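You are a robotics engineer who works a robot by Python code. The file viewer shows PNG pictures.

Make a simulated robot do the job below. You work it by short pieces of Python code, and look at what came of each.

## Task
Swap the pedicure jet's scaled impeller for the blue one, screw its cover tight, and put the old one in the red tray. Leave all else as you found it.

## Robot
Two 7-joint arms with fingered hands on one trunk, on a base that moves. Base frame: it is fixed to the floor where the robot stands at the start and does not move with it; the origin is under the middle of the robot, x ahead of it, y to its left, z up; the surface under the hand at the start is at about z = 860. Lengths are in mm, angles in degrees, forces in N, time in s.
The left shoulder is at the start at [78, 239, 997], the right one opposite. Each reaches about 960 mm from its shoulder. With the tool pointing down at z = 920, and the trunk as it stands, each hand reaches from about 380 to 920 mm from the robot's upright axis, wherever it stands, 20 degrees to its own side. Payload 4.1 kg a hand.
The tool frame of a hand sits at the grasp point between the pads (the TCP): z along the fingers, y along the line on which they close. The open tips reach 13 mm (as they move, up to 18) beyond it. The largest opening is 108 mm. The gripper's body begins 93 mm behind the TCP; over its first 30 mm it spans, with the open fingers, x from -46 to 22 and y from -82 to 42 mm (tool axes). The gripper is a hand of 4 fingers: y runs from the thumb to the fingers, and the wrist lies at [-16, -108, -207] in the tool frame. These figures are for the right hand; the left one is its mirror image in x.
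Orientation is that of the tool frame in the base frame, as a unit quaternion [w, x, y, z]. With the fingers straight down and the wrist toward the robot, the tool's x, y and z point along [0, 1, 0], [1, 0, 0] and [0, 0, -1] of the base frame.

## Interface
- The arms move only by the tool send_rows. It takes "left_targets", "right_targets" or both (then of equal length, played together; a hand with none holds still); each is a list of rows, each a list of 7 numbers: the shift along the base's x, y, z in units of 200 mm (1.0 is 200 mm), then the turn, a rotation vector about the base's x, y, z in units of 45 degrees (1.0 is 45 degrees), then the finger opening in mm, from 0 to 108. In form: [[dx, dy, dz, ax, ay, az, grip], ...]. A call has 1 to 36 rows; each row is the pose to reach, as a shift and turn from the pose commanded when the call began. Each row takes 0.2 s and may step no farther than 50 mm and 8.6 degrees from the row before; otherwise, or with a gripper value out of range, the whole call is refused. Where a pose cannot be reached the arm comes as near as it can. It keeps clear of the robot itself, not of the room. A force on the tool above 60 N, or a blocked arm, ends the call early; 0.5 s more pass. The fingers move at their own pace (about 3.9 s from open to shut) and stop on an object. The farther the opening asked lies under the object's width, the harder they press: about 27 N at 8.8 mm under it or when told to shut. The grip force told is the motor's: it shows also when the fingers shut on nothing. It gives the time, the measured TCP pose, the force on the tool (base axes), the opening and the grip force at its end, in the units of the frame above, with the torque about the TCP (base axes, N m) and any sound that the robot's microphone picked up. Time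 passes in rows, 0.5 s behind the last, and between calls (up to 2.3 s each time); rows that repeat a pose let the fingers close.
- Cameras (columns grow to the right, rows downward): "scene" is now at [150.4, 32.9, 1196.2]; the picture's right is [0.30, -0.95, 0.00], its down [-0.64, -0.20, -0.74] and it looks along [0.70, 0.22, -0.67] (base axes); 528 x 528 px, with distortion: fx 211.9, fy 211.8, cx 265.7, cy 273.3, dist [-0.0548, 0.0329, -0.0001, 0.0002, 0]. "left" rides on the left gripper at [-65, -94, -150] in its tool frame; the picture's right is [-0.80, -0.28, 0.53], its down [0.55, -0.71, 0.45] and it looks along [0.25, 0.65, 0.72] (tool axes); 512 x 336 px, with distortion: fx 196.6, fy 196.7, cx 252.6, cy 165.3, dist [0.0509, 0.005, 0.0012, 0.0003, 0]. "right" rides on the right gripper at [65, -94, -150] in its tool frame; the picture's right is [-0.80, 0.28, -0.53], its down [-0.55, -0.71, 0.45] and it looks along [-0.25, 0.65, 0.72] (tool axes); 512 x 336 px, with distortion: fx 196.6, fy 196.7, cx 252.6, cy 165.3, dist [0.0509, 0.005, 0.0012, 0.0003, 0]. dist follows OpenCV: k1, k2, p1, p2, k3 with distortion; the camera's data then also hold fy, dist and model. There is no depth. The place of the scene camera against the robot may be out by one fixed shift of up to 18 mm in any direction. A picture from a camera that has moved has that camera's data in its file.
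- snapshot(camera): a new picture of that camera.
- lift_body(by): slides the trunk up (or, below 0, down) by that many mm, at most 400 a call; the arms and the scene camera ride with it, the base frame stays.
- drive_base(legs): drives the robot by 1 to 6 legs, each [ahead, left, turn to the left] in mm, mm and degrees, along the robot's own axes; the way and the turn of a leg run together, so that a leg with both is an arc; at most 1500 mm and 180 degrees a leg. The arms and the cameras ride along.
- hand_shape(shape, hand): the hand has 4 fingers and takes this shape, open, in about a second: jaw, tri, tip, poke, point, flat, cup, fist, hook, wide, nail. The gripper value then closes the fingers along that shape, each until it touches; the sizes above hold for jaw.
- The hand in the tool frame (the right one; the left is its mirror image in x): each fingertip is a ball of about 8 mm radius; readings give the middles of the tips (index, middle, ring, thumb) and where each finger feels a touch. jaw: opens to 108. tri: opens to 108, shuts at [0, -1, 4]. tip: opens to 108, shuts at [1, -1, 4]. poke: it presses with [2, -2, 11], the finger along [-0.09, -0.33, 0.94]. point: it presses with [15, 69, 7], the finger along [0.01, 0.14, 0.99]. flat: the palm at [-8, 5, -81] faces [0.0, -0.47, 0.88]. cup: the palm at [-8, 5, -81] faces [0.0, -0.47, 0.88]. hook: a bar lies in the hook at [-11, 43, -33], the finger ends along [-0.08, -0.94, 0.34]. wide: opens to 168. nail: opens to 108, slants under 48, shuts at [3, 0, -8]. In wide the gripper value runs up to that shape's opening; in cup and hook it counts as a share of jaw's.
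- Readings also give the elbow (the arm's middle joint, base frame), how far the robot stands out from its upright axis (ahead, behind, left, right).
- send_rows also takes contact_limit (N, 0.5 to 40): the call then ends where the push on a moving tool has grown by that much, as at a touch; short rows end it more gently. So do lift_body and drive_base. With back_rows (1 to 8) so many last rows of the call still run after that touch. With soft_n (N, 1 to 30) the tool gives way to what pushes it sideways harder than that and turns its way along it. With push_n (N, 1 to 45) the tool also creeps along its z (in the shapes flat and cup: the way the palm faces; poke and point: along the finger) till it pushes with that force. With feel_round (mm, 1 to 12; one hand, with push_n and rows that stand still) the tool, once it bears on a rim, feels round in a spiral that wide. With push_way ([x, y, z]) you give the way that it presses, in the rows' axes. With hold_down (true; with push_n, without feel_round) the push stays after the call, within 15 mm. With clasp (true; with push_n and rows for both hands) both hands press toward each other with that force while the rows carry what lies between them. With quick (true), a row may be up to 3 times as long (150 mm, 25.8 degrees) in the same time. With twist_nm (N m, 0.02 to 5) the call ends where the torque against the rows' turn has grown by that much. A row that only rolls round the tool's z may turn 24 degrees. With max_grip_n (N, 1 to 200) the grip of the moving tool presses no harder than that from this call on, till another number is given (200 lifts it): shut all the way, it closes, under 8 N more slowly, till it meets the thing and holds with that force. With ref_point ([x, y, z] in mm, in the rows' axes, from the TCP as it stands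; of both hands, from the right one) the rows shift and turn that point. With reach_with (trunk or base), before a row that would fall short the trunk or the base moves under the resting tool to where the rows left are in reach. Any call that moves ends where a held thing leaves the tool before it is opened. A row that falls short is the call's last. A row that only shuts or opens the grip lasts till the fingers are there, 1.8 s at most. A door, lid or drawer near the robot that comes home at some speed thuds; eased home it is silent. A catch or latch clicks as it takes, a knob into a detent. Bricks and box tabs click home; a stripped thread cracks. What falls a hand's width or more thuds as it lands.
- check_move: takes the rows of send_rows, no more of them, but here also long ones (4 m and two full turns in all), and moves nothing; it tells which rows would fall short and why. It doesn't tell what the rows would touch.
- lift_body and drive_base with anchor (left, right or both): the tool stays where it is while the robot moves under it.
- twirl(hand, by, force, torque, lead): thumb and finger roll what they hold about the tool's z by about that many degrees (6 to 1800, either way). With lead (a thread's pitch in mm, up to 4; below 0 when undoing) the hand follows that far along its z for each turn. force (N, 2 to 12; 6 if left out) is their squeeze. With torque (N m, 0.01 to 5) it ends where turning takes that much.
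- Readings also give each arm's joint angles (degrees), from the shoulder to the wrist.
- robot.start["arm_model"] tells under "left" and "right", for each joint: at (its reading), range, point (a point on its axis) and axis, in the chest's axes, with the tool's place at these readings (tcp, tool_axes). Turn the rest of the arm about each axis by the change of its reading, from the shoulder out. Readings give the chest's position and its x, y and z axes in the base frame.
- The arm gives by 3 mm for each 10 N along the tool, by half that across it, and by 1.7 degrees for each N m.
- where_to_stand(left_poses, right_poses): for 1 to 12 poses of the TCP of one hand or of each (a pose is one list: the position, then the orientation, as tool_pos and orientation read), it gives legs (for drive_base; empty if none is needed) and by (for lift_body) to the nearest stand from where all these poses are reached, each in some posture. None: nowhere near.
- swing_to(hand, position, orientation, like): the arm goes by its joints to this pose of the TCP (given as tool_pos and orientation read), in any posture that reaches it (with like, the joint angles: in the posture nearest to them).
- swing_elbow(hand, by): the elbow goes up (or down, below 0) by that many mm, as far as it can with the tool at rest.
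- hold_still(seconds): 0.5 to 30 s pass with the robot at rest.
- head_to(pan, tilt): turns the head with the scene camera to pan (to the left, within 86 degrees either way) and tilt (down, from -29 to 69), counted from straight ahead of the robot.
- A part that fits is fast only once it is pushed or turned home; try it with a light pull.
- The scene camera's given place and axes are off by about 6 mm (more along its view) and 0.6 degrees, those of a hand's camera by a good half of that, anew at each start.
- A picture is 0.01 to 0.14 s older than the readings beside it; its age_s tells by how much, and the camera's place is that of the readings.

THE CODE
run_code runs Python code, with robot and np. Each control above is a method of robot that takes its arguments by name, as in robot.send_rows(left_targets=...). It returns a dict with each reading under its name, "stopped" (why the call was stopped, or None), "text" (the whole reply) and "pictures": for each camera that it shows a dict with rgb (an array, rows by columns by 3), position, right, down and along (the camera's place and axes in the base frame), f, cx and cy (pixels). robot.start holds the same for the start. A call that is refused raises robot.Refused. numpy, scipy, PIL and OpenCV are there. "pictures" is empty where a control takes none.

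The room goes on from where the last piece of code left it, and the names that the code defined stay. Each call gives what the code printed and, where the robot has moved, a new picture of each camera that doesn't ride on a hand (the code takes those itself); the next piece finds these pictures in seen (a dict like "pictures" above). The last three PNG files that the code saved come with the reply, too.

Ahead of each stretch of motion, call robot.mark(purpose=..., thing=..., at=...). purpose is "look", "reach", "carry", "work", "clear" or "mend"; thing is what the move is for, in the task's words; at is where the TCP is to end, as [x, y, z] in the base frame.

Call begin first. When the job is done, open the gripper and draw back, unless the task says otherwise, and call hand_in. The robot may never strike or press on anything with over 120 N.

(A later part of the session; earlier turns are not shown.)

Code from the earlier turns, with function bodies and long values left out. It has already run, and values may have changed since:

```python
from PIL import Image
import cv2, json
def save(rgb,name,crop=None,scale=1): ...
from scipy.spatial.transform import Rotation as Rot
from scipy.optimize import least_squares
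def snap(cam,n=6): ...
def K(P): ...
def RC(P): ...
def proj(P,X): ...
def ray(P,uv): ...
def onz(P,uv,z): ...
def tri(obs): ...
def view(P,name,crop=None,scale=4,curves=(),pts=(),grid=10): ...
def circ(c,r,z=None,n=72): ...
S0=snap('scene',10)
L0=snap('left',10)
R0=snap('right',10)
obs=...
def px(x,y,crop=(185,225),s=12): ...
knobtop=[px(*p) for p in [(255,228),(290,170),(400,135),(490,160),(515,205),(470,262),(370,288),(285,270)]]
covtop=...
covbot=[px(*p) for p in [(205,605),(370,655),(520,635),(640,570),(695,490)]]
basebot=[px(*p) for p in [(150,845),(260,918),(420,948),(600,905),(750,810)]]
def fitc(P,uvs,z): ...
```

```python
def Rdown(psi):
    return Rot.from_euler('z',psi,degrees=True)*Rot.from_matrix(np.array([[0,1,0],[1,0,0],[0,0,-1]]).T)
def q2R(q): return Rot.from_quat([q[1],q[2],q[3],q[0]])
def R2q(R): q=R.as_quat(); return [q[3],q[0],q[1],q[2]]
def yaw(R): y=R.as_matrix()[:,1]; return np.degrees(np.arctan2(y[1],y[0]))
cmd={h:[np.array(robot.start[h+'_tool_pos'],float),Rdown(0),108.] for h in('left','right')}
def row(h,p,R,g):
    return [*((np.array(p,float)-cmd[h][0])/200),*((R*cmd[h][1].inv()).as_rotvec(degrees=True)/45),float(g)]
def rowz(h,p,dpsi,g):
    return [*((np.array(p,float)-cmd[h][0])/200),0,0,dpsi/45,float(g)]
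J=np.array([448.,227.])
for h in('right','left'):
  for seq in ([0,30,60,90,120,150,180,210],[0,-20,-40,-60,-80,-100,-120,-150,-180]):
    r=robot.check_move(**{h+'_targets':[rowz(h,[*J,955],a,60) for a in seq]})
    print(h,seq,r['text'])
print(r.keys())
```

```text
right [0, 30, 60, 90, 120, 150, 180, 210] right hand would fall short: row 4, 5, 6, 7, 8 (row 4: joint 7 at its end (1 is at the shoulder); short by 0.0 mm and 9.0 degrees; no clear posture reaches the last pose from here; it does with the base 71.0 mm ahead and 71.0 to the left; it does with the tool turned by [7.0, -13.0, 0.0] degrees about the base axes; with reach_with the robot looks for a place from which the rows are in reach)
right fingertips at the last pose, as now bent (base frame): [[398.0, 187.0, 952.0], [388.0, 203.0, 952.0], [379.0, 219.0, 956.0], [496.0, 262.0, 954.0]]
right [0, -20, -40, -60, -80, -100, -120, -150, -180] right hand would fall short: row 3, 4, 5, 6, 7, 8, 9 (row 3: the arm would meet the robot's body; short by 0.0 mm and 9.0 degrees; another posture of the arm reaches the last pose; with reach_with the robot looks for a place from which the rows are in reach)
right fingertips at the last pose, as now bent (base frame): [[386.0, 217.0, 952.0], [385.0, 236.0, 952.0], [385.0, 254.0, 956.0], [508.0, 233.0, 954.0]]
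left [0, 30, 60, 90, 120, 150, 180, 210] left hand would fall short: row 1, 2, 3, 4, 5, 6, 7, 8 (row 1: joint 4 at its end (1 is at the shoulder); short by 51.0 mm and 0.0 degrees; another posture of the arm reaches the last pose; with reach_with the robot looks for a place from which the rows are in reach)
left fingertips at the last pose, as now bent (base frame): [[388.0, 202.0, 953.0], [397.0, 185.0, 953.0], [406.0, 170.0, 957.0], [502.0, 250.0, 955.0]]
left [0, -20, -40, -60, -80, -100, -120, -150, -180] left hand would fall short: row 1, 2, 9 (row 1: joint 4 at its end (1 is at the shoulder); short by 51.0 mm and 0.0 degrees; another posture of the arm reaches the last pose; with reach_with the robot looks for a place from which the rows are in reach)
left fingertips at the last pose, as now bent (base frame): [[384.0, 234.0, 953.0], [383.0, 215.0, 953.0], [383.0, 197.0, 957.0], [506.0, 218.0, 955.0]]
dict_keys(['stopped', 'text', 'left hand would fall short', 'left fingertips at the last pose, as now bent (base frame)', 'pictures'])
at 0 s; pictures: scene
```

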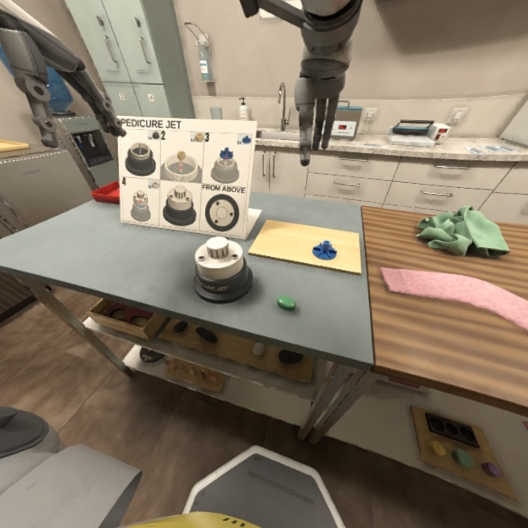

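```python
AM=robot.start['arm_model']
def fk(h,q,pts=False):
    m=AM[h]; R=np.eye(3); t=np.zeros(3); PP=[]
    for i in range(7):
        a=np.array(m['axis'][i]);p=np.array(m['point'][i])
        PP.append(R@p+t)
        Ri=cv2.Rodrigues(a/np.linalg.norm(a)*np.radians(q[i]-m['at'][i]))[0]
        t=t+R@(p-Ri@p); R=R@Ri
    T=R@np.array(m['tcp'])+t; RR=R@np.array(m['tool_axes']).T
    return (T,RR,np.array(PP)) if pts else (T,RR)
def ik(h,p,R,q0,chest):
    m=AM[h]; lo,hi=np.array(m['range']).T; Rm=R.as_matrix()
    q0=np.clip(q0,lo+1,hi-1)
    def f(q):
        T,RR=fk(h,q)
        return np.r_[T-(p-chest),200*cv2.Rodrigues(RR@Rm.T)[0].ravel(),0.01*(q-q0),0.3*np.maximum(0,q-hi+12),0.3*np.maximum(0,lo+12-q)]
    r=least_squares(f,q0,bounds=(lo,hi),max_nfev=60)
    return r.x,np.linalg.norm(r.fun[:6])
ch0=np.array(robot.start['chest position'])
for dz in (0,150,300):
  for dy in (0,150):
    ch=ch0+[0,dy,dz]
    print('dz',dz,'dy',dy)
    h='right';q=np.array(AM[h]['at'])
    for seq in ([0,30,60,90,120,150],[0,-30,-60,-90]):
        q=np.array(AM[h]['at'])
        for a in seq:
            q,e=ik(h,np.array([*J,955]),Rdown(a),q,ch)
            print('  ',a,q.round(),round(e,1),(fk(h,q,True)[2][3]+ch).round())
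```

```text
dz 0 dy 0
   0 [ 118.   12.  -71.   85. -101.   96.  -83.] 0.0 [ 417. -111. 1187.]
   30 [ 114.   19.  -70.   92. -101.   78. -108.] 0.0 [ 434. -165. 1181.]
   60 [ 105.   22.  -65.   91.  -95.   67. -144.] 0.0 [ 458. -201. 1130.]
   90 [  96.   20.  -58.   90.  -90.   68. -172.] 29.0 [ 470. -206. 1074.]
   120 [ 107.   27.  -72.  101.  -90.   48. -172.] 118.5 [ 453. -227. 1148.]
   150 [ 144.    1. -127.   59. -152.  -82. -107.] 0.0 [ 309.  -22. 1265.]
   0 [ 118.   12.  -71.   85. -101.   96.  -83.] 0.0 [ 417. -111. 1187.]
   -30 [129.   6. -84.  72. -84. 100. -62.] 0.0 [ 369.  -58. 1225.]
   -60 [ 138.   -1. -102.   58.  -59.  103.  -48.] 0.0 [ 323.   -7. 1236.]
   -90 [ 148.  -12. -136.   47.  -17.  107.  -41.] 0.2 [ 272.   46. 1225.]
dz 0 dy 150
   0 [ 110.   32.  -66.  110. -101.  100.  -80.] 0.0 [ 441. -105. 1177.]
   30 [ 106.   40.  -66.  114. -100.   80. -109.] 0.0 [ 436. -165. 1168.]
   60 [  96.   43.  -60.  110.  -91.   69. -147.] 0.0 [ 445. -201. 1111.]
   90 [  83.   34.  -44.  107.  -90.   80. -172.] 34.9 [ 464. -173. 1018.]
   120 [  87.   33.  -47.  113.  -90.   78. -172.] 126.4 [ 466. -162. 1042.]
   150 [ 149.   16. -136.   84. -153.  -77. -122.] 0.0 [ 298.   41. 1328.]
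   0 [ 110.   32.  -66.  110. -101.  100.  -80.] 0.0 [ 441. -105. 1177.]
   -30 [121.  27. -80. 101. -88. 103. -54.] 0.0 [ 413.  -51. 1231.]
   -60 [130.  21. -94.  90. -70. 103. -35.] 0.0 [ 382.   -4. 1263.]
   -90 [ 135.   17. -108.   80.  -49.  103.  -20.] 0.0 [ 362.   29. 1274.]
dz 150 dy 0
   0 [ 105.    5.  -78.   90. -114.   92.  -73.] 0.0 [ 443.  -95. 1241.]
   30 [ 106.   13.  -82.   97. -114.   70.  -96.] 0.0 [ 454. -145. 1261.]
   60 [ 100.   19.  -80.   96. -107.   53. -134.] 0.0 [ 468. -194. 1233.]
   90 [  97.   21.  -82.   93.  -90.   43. -172.] 21.3 [ 471. -210. 1219.]
   120 [ 139.   -0. -130.   78. -141.  -46. -102.] 0.0 [ 333.  -22. 1389.]
   150 [ 135.   -6. -130.   64. -152.  -68. -116.] 0.0 [ 342.    2. 1349.]
   0 [ 105.    5.  -78.   90. -114.   92.  -73.] 0.0 [ 443.  -95. 1241.]
   -30 [ 109.   -2.  -81.   77. -104.  103.  -52.] 0.0 [ 419.  -46. 1244.]
   -60 [118.  -8. -93.  61. -80. 103. -35.] 0.0 [ 384.   -2. 1268.]
   -90 [ 123.  -13. -111.   47.  -50.  104.  -21.] 0.1 [ 357.   29. 1270.]
dz 150 dy 150
   0 [  96.   25.  -75.  116. -118.   98.  -71.] 0.0 [ 472.  -89. 1221.]
   30 [ 100.   35.  -82.  120. -118.   71.  -95.] 0.0 [ 458. -142. 1265.]
   60 [  95.   41.  -82.  116. -107.   50. -136.] 0.0 [ 451. -194. 1244.]
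   90 [  99.   42.  -91.  113.  -90.   35. -172.] 28.1 [ 446. -193. 1265.]
   120 [ 138.   17. -135.   99. -144.  -42. -115.] 0.0 [ 358.   24. 1432.]
   150 [ 137.    9. -136.   89. -153.  -62. -130.] 0.0 [ 357.   68. 1409.]
   0 [  96.   25.  -75.  116. -118.   98.  -71.] 0.0 [ 472.  -89. 1221.]
   -30 [ 105.   18.  -83.  105. -104.  103.  -44.] 0.0 [ 460.  -28. 1263.]
   -60 [111.  14. -92.  93. -86. 103. -23.] 0.0 [ 445.   12. 1287.]
   -90 [112.  11. -98.  83. -68. 103.  -5.] 0.0 [ 441.   27. 1287.]
dz 300 dy 0
   0 [  91.   -2.  -87.   86. -130.   88.  -70.] 0.0 [ 443.  -84. 1277.]
   30 [  94.    6.  -92.   93. -130.   65.  -89.] 0.0 [ 459. -122. 1314.]
   60 [  96.   11.  -97.   92. -121.   40. -120.] 0.0 [ 467. -153. 1334.]
   90 [ 123.   -2. -127.   85. -134.  -10.  -98.] 0.0 [ 394.  -32. 1451.]
   120 [ 122.   -7. -131.   73. -146.  -35. -108.] 0.0 [ 386.   -9. 1430.]
   150 [ 120.  -15. -135.   58. -154.  -60. -121.] 0.1 [ 370.   23. 1393.]
   0 [  91.   -2.  -87.   86. -130.   88.  -70.] 0.0 [ 443.  -84. 1277.]
   -30 [  91.   -9.  -85.   72. -122.  101.  -51.] 0.0 [ 420.  -40. 1266.]
   -60 [  96.  -16.  -92.   54. -102.  103.  -32.] 0.1 [ 393.    3. 1281.]
   -90 [  99.  -21. -102.   36.  -77.  104.  -18.] 0.4 [ 369.   30. 1279.]
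dz 300 dy 150
   0 [  81.   19.  -85.  113. -137.   95.  -69.] 0.0 [ 471.  -82. 1256.]
   30 [  85.   27.  -90.  117. -139.   70.  -91.] 0.0 [ 472. -129. 1292.]
   60 [  92.   32. -100.  113. -131.   39. -117.] 0.0 [ 469. -144. 1348.]
   90 [ 114.   20. -125.  105. -141.   -2. -112.] 0.0 [ 447.  -35. 1458.]
   120 [ 118.   12. -132.   95. -152.  -28. -119.] 0.0 [ 433.   20. 1463.]
   150 [ 121.    1. -138.   84. -154.  -51. -136.] 0.1 [ 410.   90. 1451.]
   0 [  81.   19.  -85.  113. -137.   95.  -69.] 0.0 [ 471.  -82. 1256.]
   -30 [  87.   11.  -89.  101. -122.  103.  -42.] 0.0 [ 468.  -20. 1277.]
   -60 [  92.    6.  -95.   88. -103.  103.  -20.] 0.0 [ 461.   21. 1298.]
   -90 [ 92.   4. -97.  76. -86. 103.  -1.] 0.0 [ 457.   32. 1295.]
at 0 s; pictures: none, as the robot has not moved
```

```python
from scipy.interpolate import PchipInterpolator
psi={'left':0.,'right':0.}
def plan(h,wps,vmax=38,wmax=7.5,n=None,nmin=2):
    # wps: [x,y,z,psi,grip]; smooth path with eased ends
    W=np.array([[*cmd[h][0],psi[h],cmd[h][2]]]+[list(w) for w in wps],float)
    d=np.maximum(np.linalg.norm(np.diff(W[:,:3],axis=0),axis=1)/vmax,np.abs(np.diff(W[:,3]))/wmax); d=np.maximum(d,1e-3)
    s=np.r_[0,np.cumsum(d)]; f=PchipInterpolator(s,W)
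    N=n or max(nmin,int(np.ceil(s[-1]))+2)
    while True:
        v=np.minimum(1,np.minimum(np.arange(1,N+1),np.arange(N,0,-1))/3.); u=np.cumsum(v)/v.sum()*s[-1]
        Q=f(u); D=np.diff(np.vstack([W[:1],Q]),axis=0)
        if n or (np.linalg.norm(D[:,:3],axis=1).max()<49 and np.abs(D[:,3]).max()<max(8.4,wmax+.5)): return Q
        N+=1
def torows(h,Q): return [rowz(h,q[:3],q[3]-psi[h],np.clip(q[4],0,108)) for q in Q]
def show(r,hs=('right',)):
    print('t',r['time'],'stopped:',r['stopped'])
    for h in hs:
        R=q2R(r[h+'_orientation'])
        print(' ',h,r[h+'_tool_pos'],'psi %.1f'%yaw(R),'zaxis',R.as_matrix()[:,2].round(3).tolist(),'F',r[h+'_ft_force'],'T',r[h+'_wrist_torque'],'gap',r[h+'_finger_gap'],'grip',r[h+'_finger_force'])
        print('   tips',r[h+'_fingertips'],'q',r[h+'_joint angles'])
    std=set(robot.start.keys())
    for k in r:
        if k not in std: print('  ',k,':',r[k])
def play(Qs,check=False,quiet=False,**kw):
    global last
    a={h+'_targets':torows(h,Q) for h,Q in Qs.items()}
    if check: 
        print(robot.check_move(**a)['text']); return
    r=robot.send_rows(**a,**kw); last=r
    for h,Q in Qs.items():
        if r['stopped'] or any(k in kw for k in('push_n','soft_n')):
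            cmd[h][0]=np.array(r[h+'_tool_pos'],float); psi[h]=yaw(q2R(r[h+'_orientation']))
        else:
            cmd[h][0]=np.array(Q[-1][:3],float); psi[h]=float(Q[-1][3])
        cmd[h][1]=Rdown(psi[h]); cmd[h][2]=float(Q[-1][4])
    if not quiet: show(r,Qs.keys())
    return r
def go(h,wps,vmax=38,wmax=7.5,n=None,nmin=2,**kw): return play({h:plan(h,wps,vmax,wmax,n,nmin)},**kw)
go('right',[[448,227,1005,-25,76]],check=True)
go('right',[[448,227,1005,-25,76],[448,227,962,-25,76],[448,227,962,72,76]],check=True)
robot.mark(purpose='reach',thing="the jet's cover",at=[448,227,963])
r=robot.hand_shape(shape='tri',hand='right'); show(r)
```

```text
every row is in reach
right fingertips at the last pose, as now bent (base frame): [[506.0, 208.0, 1002.0], [499.0, 190.0, 1002.0], [491.0, 174.0, 1006.0], [388.0, 245.0, 1004.0]]
every row is in reach
right fingertips at the last pose, as now bent (base frame): [[457.0, 286.0, 959.0], [475.0, 281.0, 959.0], [492.0, 276.0, 963.0], [434.0, 165.0, 961.0]]
t 0.9 stopped: None
  right [602.7, 97.5, 1101.9] psi -0.0 zaxis [-0.003, -0.003, -1.0] F [0.2, -0.4, 0.2] T [0.01, -0.02, -0.05] gap 105.5 grip 0.1
   tips [[9.2, 61.2, 4.7], [-10.2, 61.7, 4.2], [-27.3, -8.2, -58.5], [-7.0, -61.5, 1.5]] q [116.9, 30.4, -64.4, 70.9, -100.4, 96.5, -115.5]
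at 1 s; pictures: scene
```

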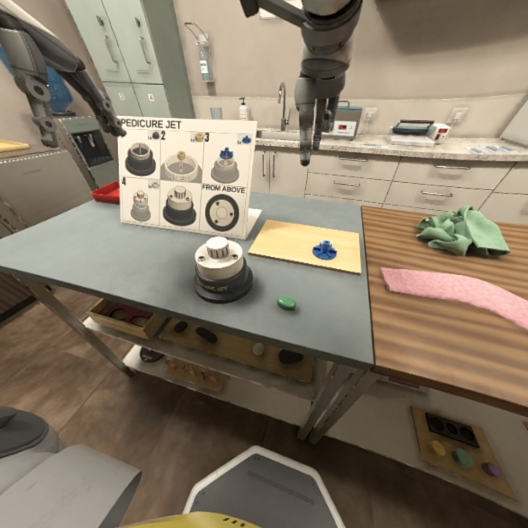

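```python
def snapall(n=4):
    return {c:snap(c,n) for c in('scene','left','right')}
V={}; RD={}
V[0]={'scene':S0,'left':L0,'right':R0}; RD[0]=robot.start
V[1]=snapall(); RD[1]=r
r=go('right',[[500,190,1050,-16,86],[448,227,1000,-25,70]])
V[2]=snapall(); RD[2]=r
for k in V: print([V[k][c]['position'] for c in V[k]],RD[k]['right_tool_pos'],RD[k]['chest position'])
def jetcurves(J,dz=0): return [circ(J,66,860+dz),circ(J,47.5,911+dz),circ(J,47.5,941+dz),circ(J,21,965+dz),circ(J,21,941+dz)]
def tips(r,h): return q2R(r[h+'_orientation']).apply(np.array(r[h+'_fingertips']))+r[h+'_tool_pos']
view(V[2]['right'],'a.png',(130,100,370,330),4.5,jetcurves(J),tips(r,'right'))
view(V[2]['scene'],'b.png',(150,160,300,320),6,jetcurves(J),tips(r,'right'))
view(V[2]['left'],'c.png',(300,0,512,260),4,jetcurves(J),tips(r,'right'))
```

```text
t 4.5 stopped: None
  right [447.1, 228.2, 1001.3] psi -24.9 zaxis [-0.001, 0.002, -1.0] F [-0.3, 1.0, 0.6] T [-0.04, -0.01, -0.01] gap 70.1 grip 0.1
   tips [[9.3, 41.9, 4.5], [-9.3, 42.9, 4.2], [-26.8, -8.2, -59.6], [-3.7, -41.9, 3.0]] q [126.3, 7.8, -72.3, 72.3, -92.3, 107.5, -68.1]
   right joints allow a turn about the tool's z of : [0.0, -100.0]
[array([ 150.4,   32.9, 1196.2]), array([ 389.7,  408.7, 1277.5]), array([ 509.5,  162.1, 1249.5])] [603.1, 97.9, 1101.8] [2.8, 2.3, 995.6]
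[array([ 150.4,   32.9, 1196.2]), array([ 389.8,  408.6, 1277.7]), array([ 509.2,  161.8, 1249.7])] [602.7, 97.5, 1101.9] [2.8, 2.3, 995.6]
[array([ 149.9,   33.8, 1196.1]), array([ 389.5,  408.5, 1277.7]), array([ 388.1,  326.1, 1149.9])] [447.1, 228.2, 1001.3] [3.5, 2.3, 994.5]
at 5 s; pictures: scene, a.png, b.png, c.png
```

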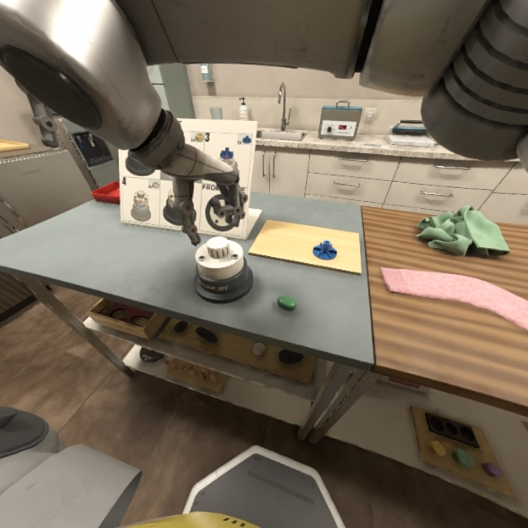

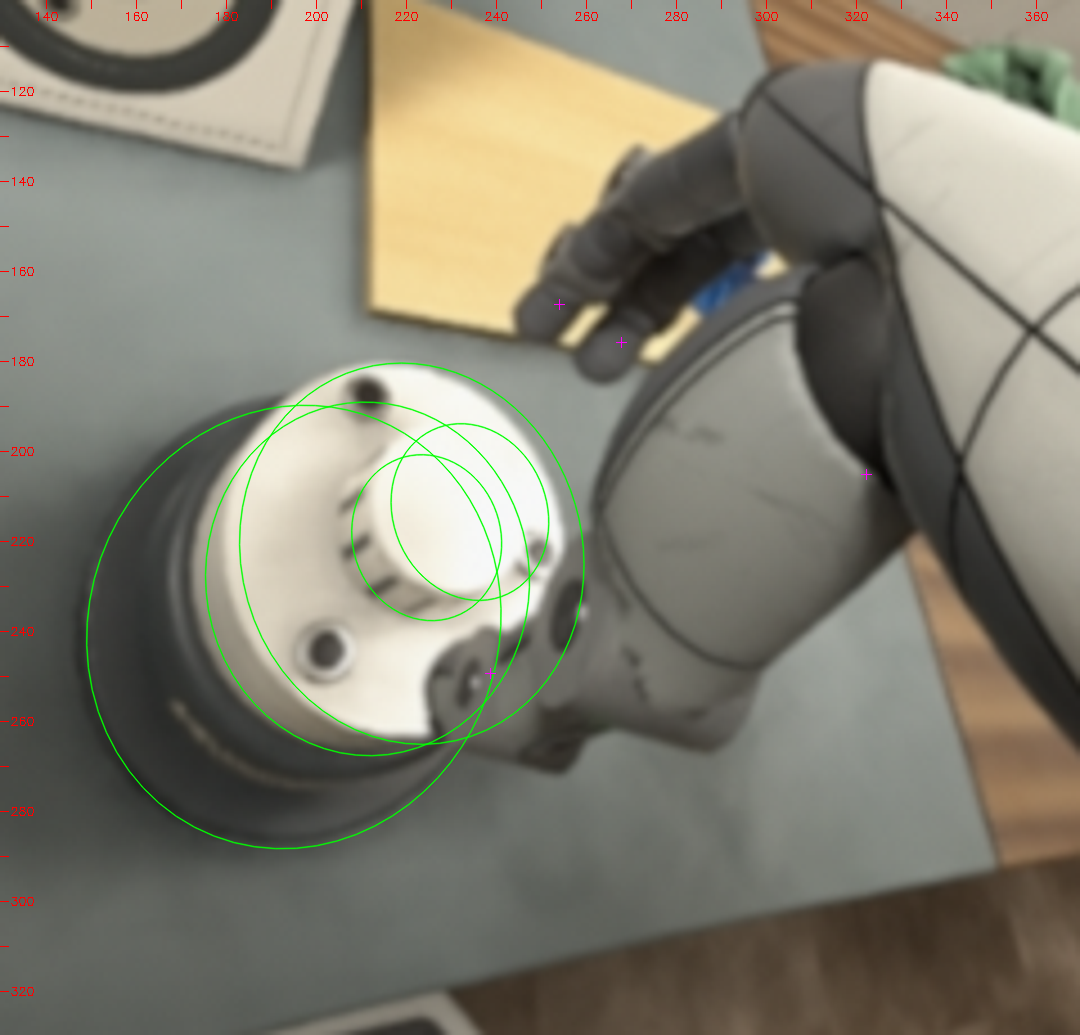

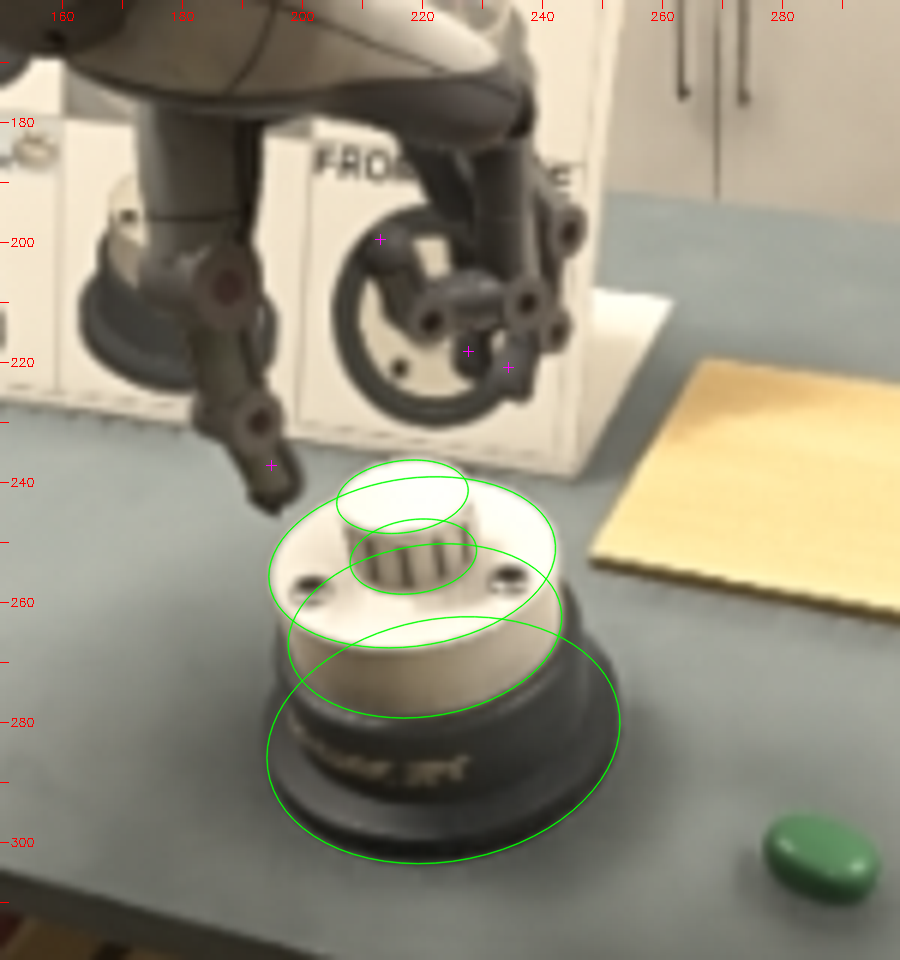

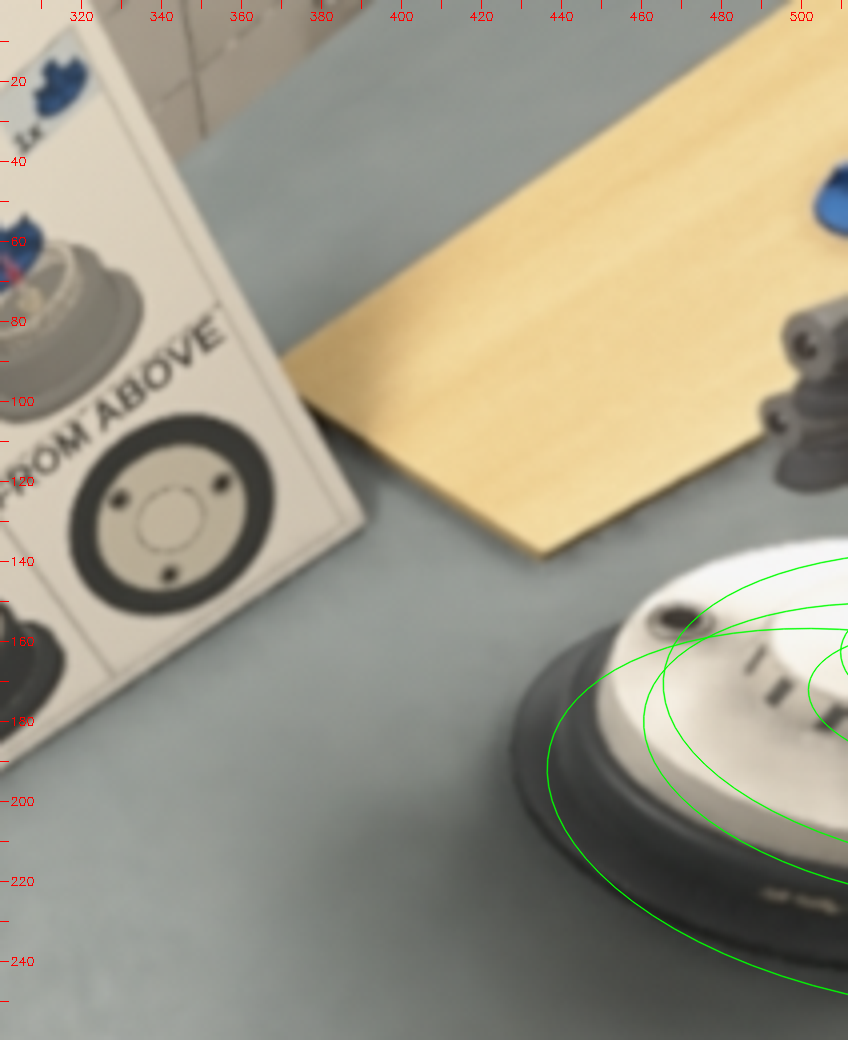

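```python
def blob(P,uv,rad=4,dark=True):
    g=P['rgb'].astype(float).mean(2); uv=np.array(uv,float)
    for _ in range(5):
        x0,y0=np.round(uv).astype(int); k=int(np.ceil(rad))+1
        ys,xs=np.mgrid[y0-k:y0+k+1,x0-k:x0+k+1]; m=np.hypot(xs-uv[0],ys-uv[1])<=rad
        p=g[ys,xs]; p=-p if dark else p
        w=np.clip(p-(p[m].max()*0.5+np.percentile(p[m],20)*0.5),0,None)*m
        uv=np.array([(w*xs).sum(),(w*ys).sum()])/w.sum()
    return uv
R2=V[2]['right']
view(R2,'a.png',(0,0,260,200),4.5)
view(R2,'b.png',None,2.2,grid=20)
dots={'d1':[(S0,blob(S0,(217,203),2.5)),(L0,blob(L0,(329.5,124.5))),(R0,blob(R0,(55.5,122.5),5))],
'd2':[(S0,blob(S0,(231,213.5),2.5)),(L0,blob(L0,(355,120.3))),(R0,blob(R0,(86,154),5))],
'd3':[(S0,blob(S0,(216,221),2.5)),(L0,blob(L0,(342,143))),(R0,blob(R0,(45,152),5))]}
for k,o in dots.items():
    X,e=tri(o); print(k,[u for _,u in o],X,e,proj(R2,X))
```

```text
d1 [array([217.15, 203.02]), array([329.93, 124.65]), array([ 55.42, 122.63])] [658.52 337.11 940.15] [array([0.2, 0. ]), array([2.6, 1.6]), array([ 0.4, -4.7])] [[149.15  60.1 ]]
d2 [array([230.84, 213.75]), array([355.39, 120.39]), array([ 85.85, 153.98])] [649.07 293.01 918.32] [array([ 0.1, -0.1]), array([2.9, 1.6]), array([ 0.9, -4.1])] [[178.39  89.82]]
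d3 [array([215.82, 221.06]), array([342.36, 143.74]), array([ 44.68, 151.79])] [633.62 335.67 896.16] [array([0.3, 0.1]), array([2.6, 1.4]), array([ 0.3, -4.3])] [[143.17  96.08]]
at 5 s; pictures: a.png, b.png
```

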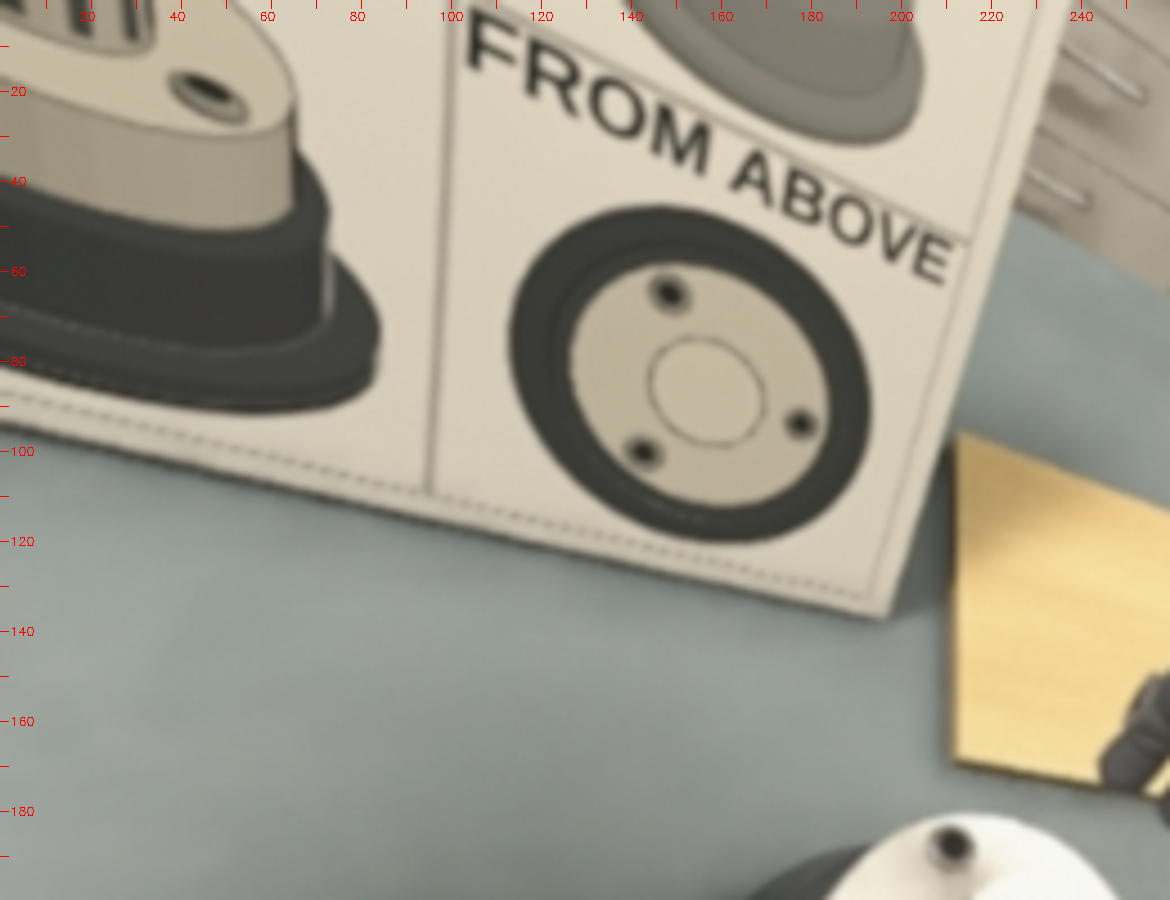

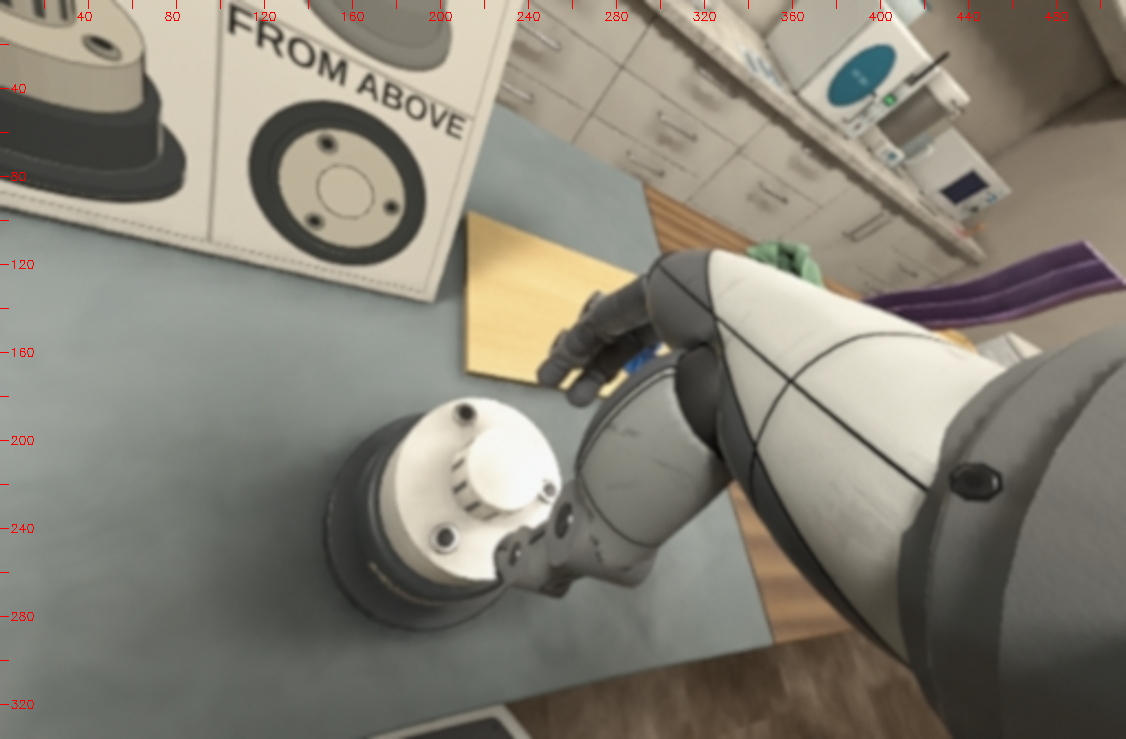

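```python
OBS={}
def add(name,k,c,uv): OBS.setdefault(name,{})[(k,c)]=np.array(uv,float)
nm={id(S0):'scene',id(L0):'left',id(R0):'right'}
for k,o in {**obs,**dots}.items():
    for P,uv in o: add(k,0,nm[id(P)],uv)
add('d1',2,'right',blob(R2,(148.5,65),5));add('d2',2,'right',blob(R2,(177.5,93.7),4));add('d3',2,'right',blob(R2,(142.6,100),5))
add('A',2,'right',(211.6,167.7));add('B',2,'right',(197,137));add('C',2,'right',(212.2,95.3))
add('T1',2,'right',(351.5,292));add('T1',0,'scene',(373.3,364.5))
add('n1',2,'right',blob(R2,(211.5,187.3),5));add('n1',0,'left',blob(L0,(470,154),6))
add('n2',2,'right',blob(R2,(202.3,244.2),5));add('n2',0,'scene',blob(S0,(200.7,257),2.5))
add('d4',2,'right',blob(R2,(45.5,19),7));add('d4',0,'scene',blob(S0,(187,198),2));add('d4',0,'left',blob(L0,(290.5,152),3))
add('bush',0,'scene',blob(S0,(180.6,154.5),6));add('bush',0,'left',blob(L0,(246.8,116.3),9))
add('BT',0,'scene',(256.5,120.3));add('BT',0,'right',(193.3,19.5))
FIX=[]  # (key, X, uv, sigma)
tp=tips(RD[2],'right')
FIX+=[((2,'right'),tp[0],(250.5,169.3),1.5),((2,'right'),tp[1],(264.3,178),1.5)]
CIR={}
def addc(name,k,c,uvs): CIR.setdefault(name,[]).append(((k,c),np.array(uvs,float)))
def edges(P,C,rng=4,sign=0,thr=6,ch=None):
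    uv=proj(P,C); g=P['rgb'].astype(np.float32); g=g.mean(2) if ch is None else ch(g)
    from scipy.ndimage import map_coordinates
    out=[]
    for i in range(1,len(uv)-1):
        t=uv[i+1]-uv[i-1]; t/=np.linalg.norm(t); nrm=np.array([-t[1],t[0]])
        s=np.arange(-rng-1,rng+1.01,.25); p=uv[i]+s[:,None]*nrm
        if p.min()<1 or p[:,0].max()>g.shape[1]-2 or p[:,1].max()>g.shape[0]-2: continue
        v=map_coordinates(g,[p[:,1],p[:,0]],order=1); d=(v[6:]-v[:-6])/1.5; ss=s[3:-3]
        d=np.abs(d) if sign==0 else d*sign
        j=d.argmax()
        if d[j]<thr or j in(0,len(d)-1): continue
        a,b=max(0,j-5),j+6; w=np.clip(d[a:b]-d[j]*.5,0,None)
        out.append(uv[i]+nrm*(w@ss[a:b])/w.sum())
    return np.array(out)
def arc(c,r,z,a0,a1,n=20):
    t=np.radians(np.linspace(a0,a1,n)); return np.c_[c[0]+r*np.cos(t),c[1]+r*np.sin(t),np.full(n,z)]
CAL={c:np.zeros(6) for c in('scene','left','right')}; IMG={}
def corr(P,d):
    Q=dict(P); M=RC(P); U,_,Vt=np.linalg.svd(M); M=U@Vt
    Q['position']=P['position']+d[:3]@M
    M2=cv2.Rodrigues(np.radians(d[3:]))[0].T@M
    Q['right'],Q['down'],Q['along']=M2; return Q
def cam(k,c): return corr(V[k][c],CAL[c]+IMG.get((k,c),np.zeros(6)))
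CP={'covtop':[47.5,941],'covbot':[47.5,911],'knob':[21,965],'base':[66,860]}
def BA(verbose=True):
    global PT,J
    names=[n for n in OBS if len(OBS[n])>1]; cn=list(CIR)
    keys=sorted({k for n in names for k in OBS[n]}|{k for n in cn for k,_ in CIR[n]}|{f[0] for f in FIX})
    cs=list(CAL)
    x0=np.concatenate([CAL[c] for c in cs]+[IMG.get(k,np.zeros(6)) for k in keys]+[tri([(cam(*k),uv) for k,uv in OBS[n].items()])[0] for n in names]+[J]+[CP[n] for n in cn])
    def un(x):
        i=0;cal={};im={};pt={};cp={}
        for c in cs: cal[c]=x[i:i+6];i+=6
        for k in keys: im[k]=x[i:i+6];i+=6
        for n in names: pt[n]=x[i:i+3];i+=3
        j=x[i:i+2];i+=2
        for n in cn: cp[n]=x[i:i+2];i+=2
        return cal,im,pt,j,cp
    def f(x,rep=False):
        cal,im,pt,j,cp=un(x); out=[]
        Ps={k:corr(V[k[0]][k[1]],cal[k[1]]+im[k]) for k in keys}
        for c in cs: out.append(cal[c]/([9,9,11,.6,.6,.6] if c=='scene' else [3,3,4,.4,.4,.4]))
        for k in keys: out.append(im[k]/[.6,.6,.6,.12,.12,.12])
        for k in keys:
            ns=[n for n in names if k in OBS[n]]
            if ns:
                e=proj(Ps[k],[pt[n] for n in ns])-[OBS[n][k] for n in ns]; out.append(e.ravel()/.4)
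                if rep: print(k,{n:round(float(np.linalg.norm(a)),1) for n,a in zip(ns,e)})
        for k,X,uv,s in FIX:
            e=proj(Ps[k],X)[0]-uv; out.append(e/s)
            if rep: print('fix',k,e)
        for n in cn:
            for k,uvs in CIR[n]:
                X=onz(Ps[k],uvs,cp[n][1]); e=np.linalg.norm(X[:,:2]-j,axis=1)-cp[n][0]
                out.append(e/(1.5 if k[1]=='scene' else 1.0))
                if rep: print(n,k,len(e),e.mean().round(2),e.std().round(2))
        for a,b in(('A','C'),('A','D'),('B','T1')): out.append([(pt[a][2]-pt[b][2])/1.])
        return np.concatenate(out)
    s=least_squares(f,x0,loss='soft_l1',f_scale=2,x_scale='jac')
    cal,im,PT,J,cp=un(s.x); CAL.update(cal);IMG.update(im);CP.update(cp)
    if verbose: f(s.x,True); print(PT)
    sd=np.sqrt(np.diag(np.linalg.inv(s.jac.T@s.jac)))
    print(CAL);print('J',J,'sd',un(sd)[3],CP,un(sd)[4])
addc('covtop',0,'scene',covtop);addc('covbot',0,'scene',covbot);addc('knob',0,'scene',knobtop);addc('base',0,'scene',basebot)
pa=lambda L:[px(x,y,(130,100),4.5) for x,y in L]
addc('covtop',2,'right',pa([(380,361),(470,385),(530,445),(562,525),(430,738),(340,724),(262,660),(222,545),(245,445),(300,388)]))
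addc('covbot',2,'right',pa([(194,570),(215,665),(280,732),(360,752)]))
BA()
def jc(): return [circ(J,*CP[n]) for n in CP]
view(cam(2,'right'),'a.png',(130,100,370,330),4.5,jc(),tips(r,'right'))
view(cam(2,'scene'),'b.png',(150,160,300,320),6,jc(),tips(r,'right'))
view(cam(2,'left'),'c.png',(200,100,512,300),3.5,jc(),tips(r,'left'))
```

```text
(0, 'left') {'A': 0.0, 'B': 0.4, 'd1': 0.1, 'd2': 0.0, 'd3': 0.3, 'n1': 0.1, 'd4': 0.1, 'bush': 0.1}
(0, 'right') {'A': 0.2, 'B': 0.2, 'C': 0.3, 'D': 0.1, 'E': 0.1, 'd1': 0.1, 'd2': 0.0, 'd3': 0.1, 'BT': 0.0}
(0, 'scene') {'A': 0.5, 'B': 0.5, 'C': 0.3, 'D': 0.3, 'E': 0.1, 'd1': 0.1, 'd2': 0.1, 'd3': 0.2, 'T1': 0.5, 'n2': 0.4, 'd4': 0.1, 'bush': 0.1, 'BT': 0.0}
(2, 'right') {'A': 0.4, 'B': 0.6, 'C': 0.4, 'd1': 0.1, 'd2': 0.0, 'd3': 0.1, 'T1': 0.4, 'n1': 0.0, 'n2': 0.2, 'd4': 0.0}
fix (2, 'right') [0.34 0.12]
fix (2, 'right') [ 0.36 -0.19]
covtop (0, 'scene') 11 -0.4 0.57
covtop (2, 'right') 10 0.19 0.34
covbot (0, 'scene') 5 -0.02 0.29
covbot (2, 'right') 4 -0.0 0.52
knob (0, 'scene') 8 0.0 0.39
base (0, 'scene') 5 0.0 0.65
{'A': array([559.71, 211.2 , 863.29]), 'B': array([620.13, 240.27, 857.43]), 'C': array([738.6 , 214.64, 863.53]), 'D': array([566.03, -69.63, 863.97]), 'E': array([617.78,  22.29, 897.66]), 'd1': array([657.66, 334.92, 936.84]), 'd2': array([647.71, 290.6 , 915.42]), 'd3': array([632.48, 333.3 , 892.88]), 'T1': array([350.26, -89.8 , 856.42]), 'n1': array([488.51, 239.81, 936.69]), 'n2': array([422.67, 249.88, 940.41]), 'd4': array([653.61, 429.58, 941.  ]), 'bush': array([ 709.18,  461.27, 1037.51]), 'BT': array([ 766.7 ,  251.3 , 1121.05])}
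{'scene': array([-0.61, -4.14,  4.69, -0.54,  0.17, -0.1 ]), 'left': array([ 2.68,  1.77, -1.62, -0.3 ,  0.56,  0.23]), 'right': array([ 3.  , -2.84, -0.53, -0.07,  0.03, -0.09])}
J [451.82 226.74] sd [1.55 1.86] {'covtop': array([ 47.75, 937.45]), 'covbot': array([ 48.12, 908.63]), 'knob': array([ 21.07, 961.92]), 'base': array([ 67.09, 858.81])} {'covtop': array([0.49, 2.79]), 'covbot': array([0.88, 3.14]), 'knob': array([0.57, 2.78]), 'base': array([2.37, 4.69])}
at 5 s; pictures: a.png, b.png, c.png
```

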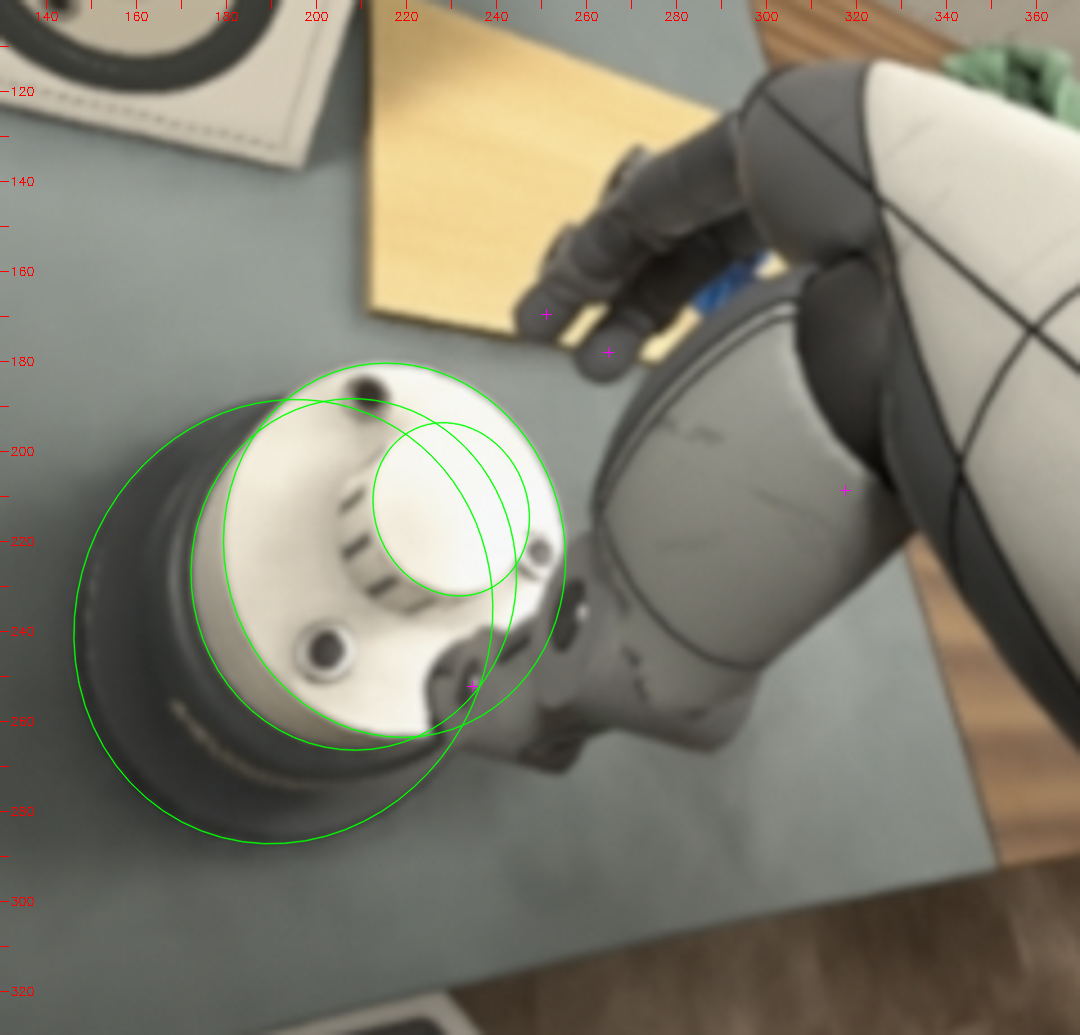

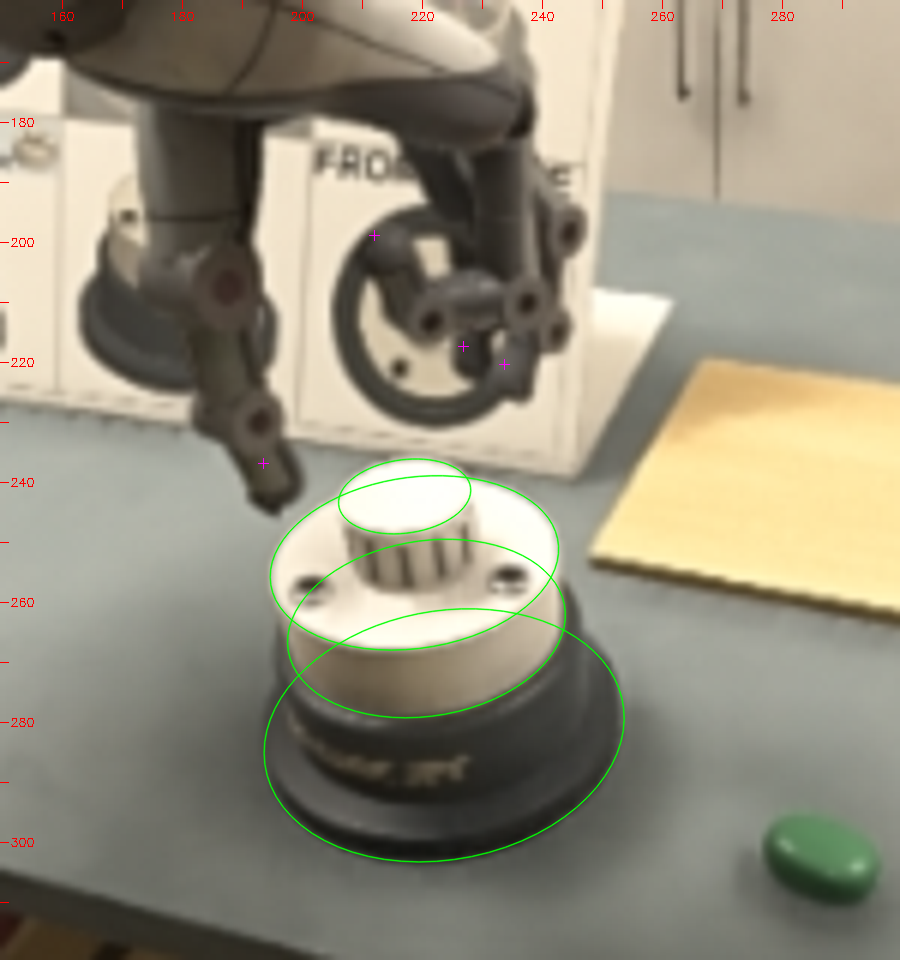

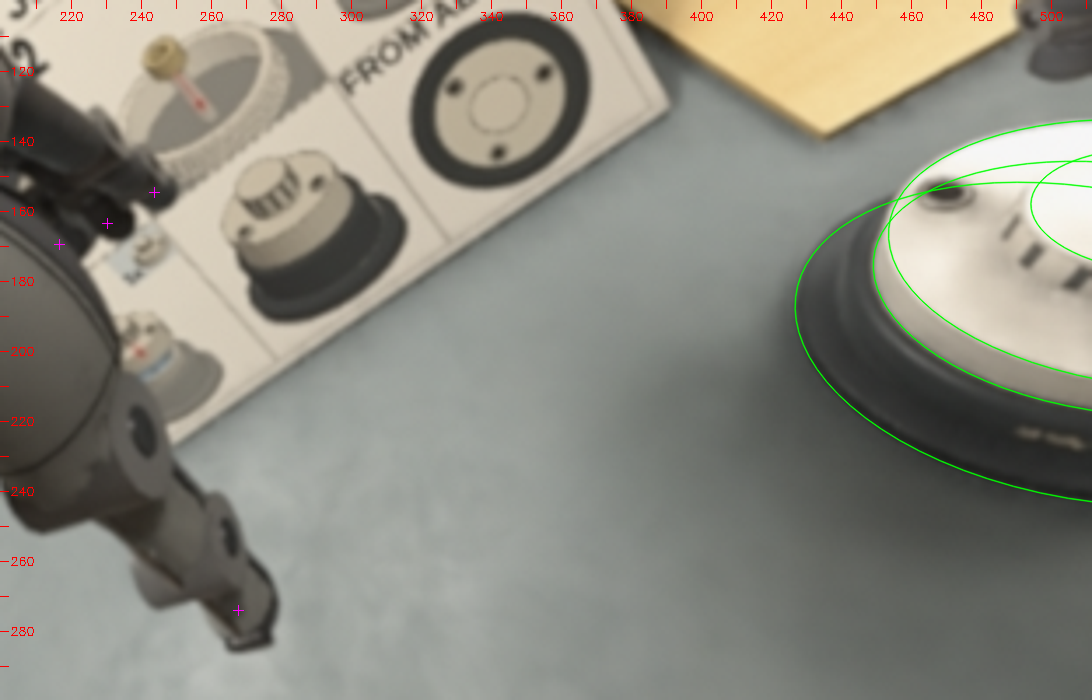

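```python
robot.mark(purpose='reach',thing="the jet's cover",at=[452,226,957])
Q=plan('right',[[452,226.2,957,-25,58]],vmax=16)
Q=np.vstack([Q,[452,226.2,957,-25,28]])
r=play({'right':Q})
print(r['text'])
def rec(r,n=4):
    k=max(V)+1; V[k]=snapall(n); RD[k]=r; print('view',k); return k
k=rec(r)
view(cam(k,'right'),'a.png',(130,100,370,330),4.5,jc(),tips(r,'right'))
view(cam(k,'scene'),'b.png',(150,180,300,320),6,[],tips(r,'right'))
```

```text
t 7.2 stopped: None
  right [449.2, 225.7, 958.0] psi -24.9 zaxis [-0.001, 0.002, -1.0] F [-2.5, 1.0, 0.9] T [-0.03, 0.04, -0.03] gap 32.8 grip 22.5
   tips [[9.7, 25.5, 4.1], [-9.5, 21.0, 3.0], [-26.7, -7.7, -64.9], [-1.7, -25.2, 2.8]] q [128.3, 7.9, -81.4, 75.6, -87.0, 99.0, -64.4]
   right_touch : [[9.7, 20.3, 3.9], [-8.0, 18.1, 3.1], None, [-1.2, -20.8, 3.5]]
   right joints allow a turn about the tool's z of : [0.0, -100.0]
time: 7.2
left_tool_pos: [481.4, 472.3, 1127.3]
left_orientation: [0.0, 0.707, 0.707, -0.001]
left_ft_force: [0.5, -0.6, 0.1]
left_wrist_torque: [0.01, -0.01, 0.0]
left_finger_gap: 107.3
left_finger_force: 0.0
left_shape: jaw
left_fingertips: [[-9.2, 60.8, 4.2], [10.5, 62.0, 4.4], [27.7, 62.5, -0.3], [7.0, -60.9, 2.7]]
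left_joint angles: [21.4, 115.0, 15.9, 111.3, 109.2, -81.0, 32.3]
left_elbow: [84.5, 581.6, 1175.2]
right_tool_pos: [449.2, 225.7, 958.0]
right_orientation: [-0.001, 0.843, 0.538, 0.0]
right_ft_force: [-2.5, 1.0, 0.9]
right_wrist_torque: [-0.03, 0.04, -0.03]
right_finger_gap: 32.8
right_finger_force: 22.5
right_shape: tri
right_fingertips: [[9.7, 25.5, 4.1], [-9.5, 21.0, 3.0], [-26.7, -7.7, -64.9], [-1.7, -25.2, 2.8]]
right_touch: [[9.7, 20.3, 3.9], [-8.0, 18.1, 3.1], -, [-1.2, -20.8, 3.5]]
right_joint angles: [128.3, 7.9, -81.4, 75.6, -87.0, 99.0, -64.4]
right_elbow: [375.7, -68.4, 1224.8]
right joints allow a turn about the tool's z of: [0.0, -100.0]
trunk travel left (down, up): [-502.0, 438.0]
robot x, y, heading: [-3.5, 1.8, -0.3]
stands out: [564.0, 289.0, 666.0, 311.0]
chest position: [3.1, 2.5, 994.4]
chest axes: [[1.0, 0.0, -0.0025], [-0.0001, 1.0, -0.003], [0.0025, 0.003, 1.0]]
head pan, tilt: [17.5, 42.2]
view 3
at 7 s; pictures: scene, a.png, b.png
```

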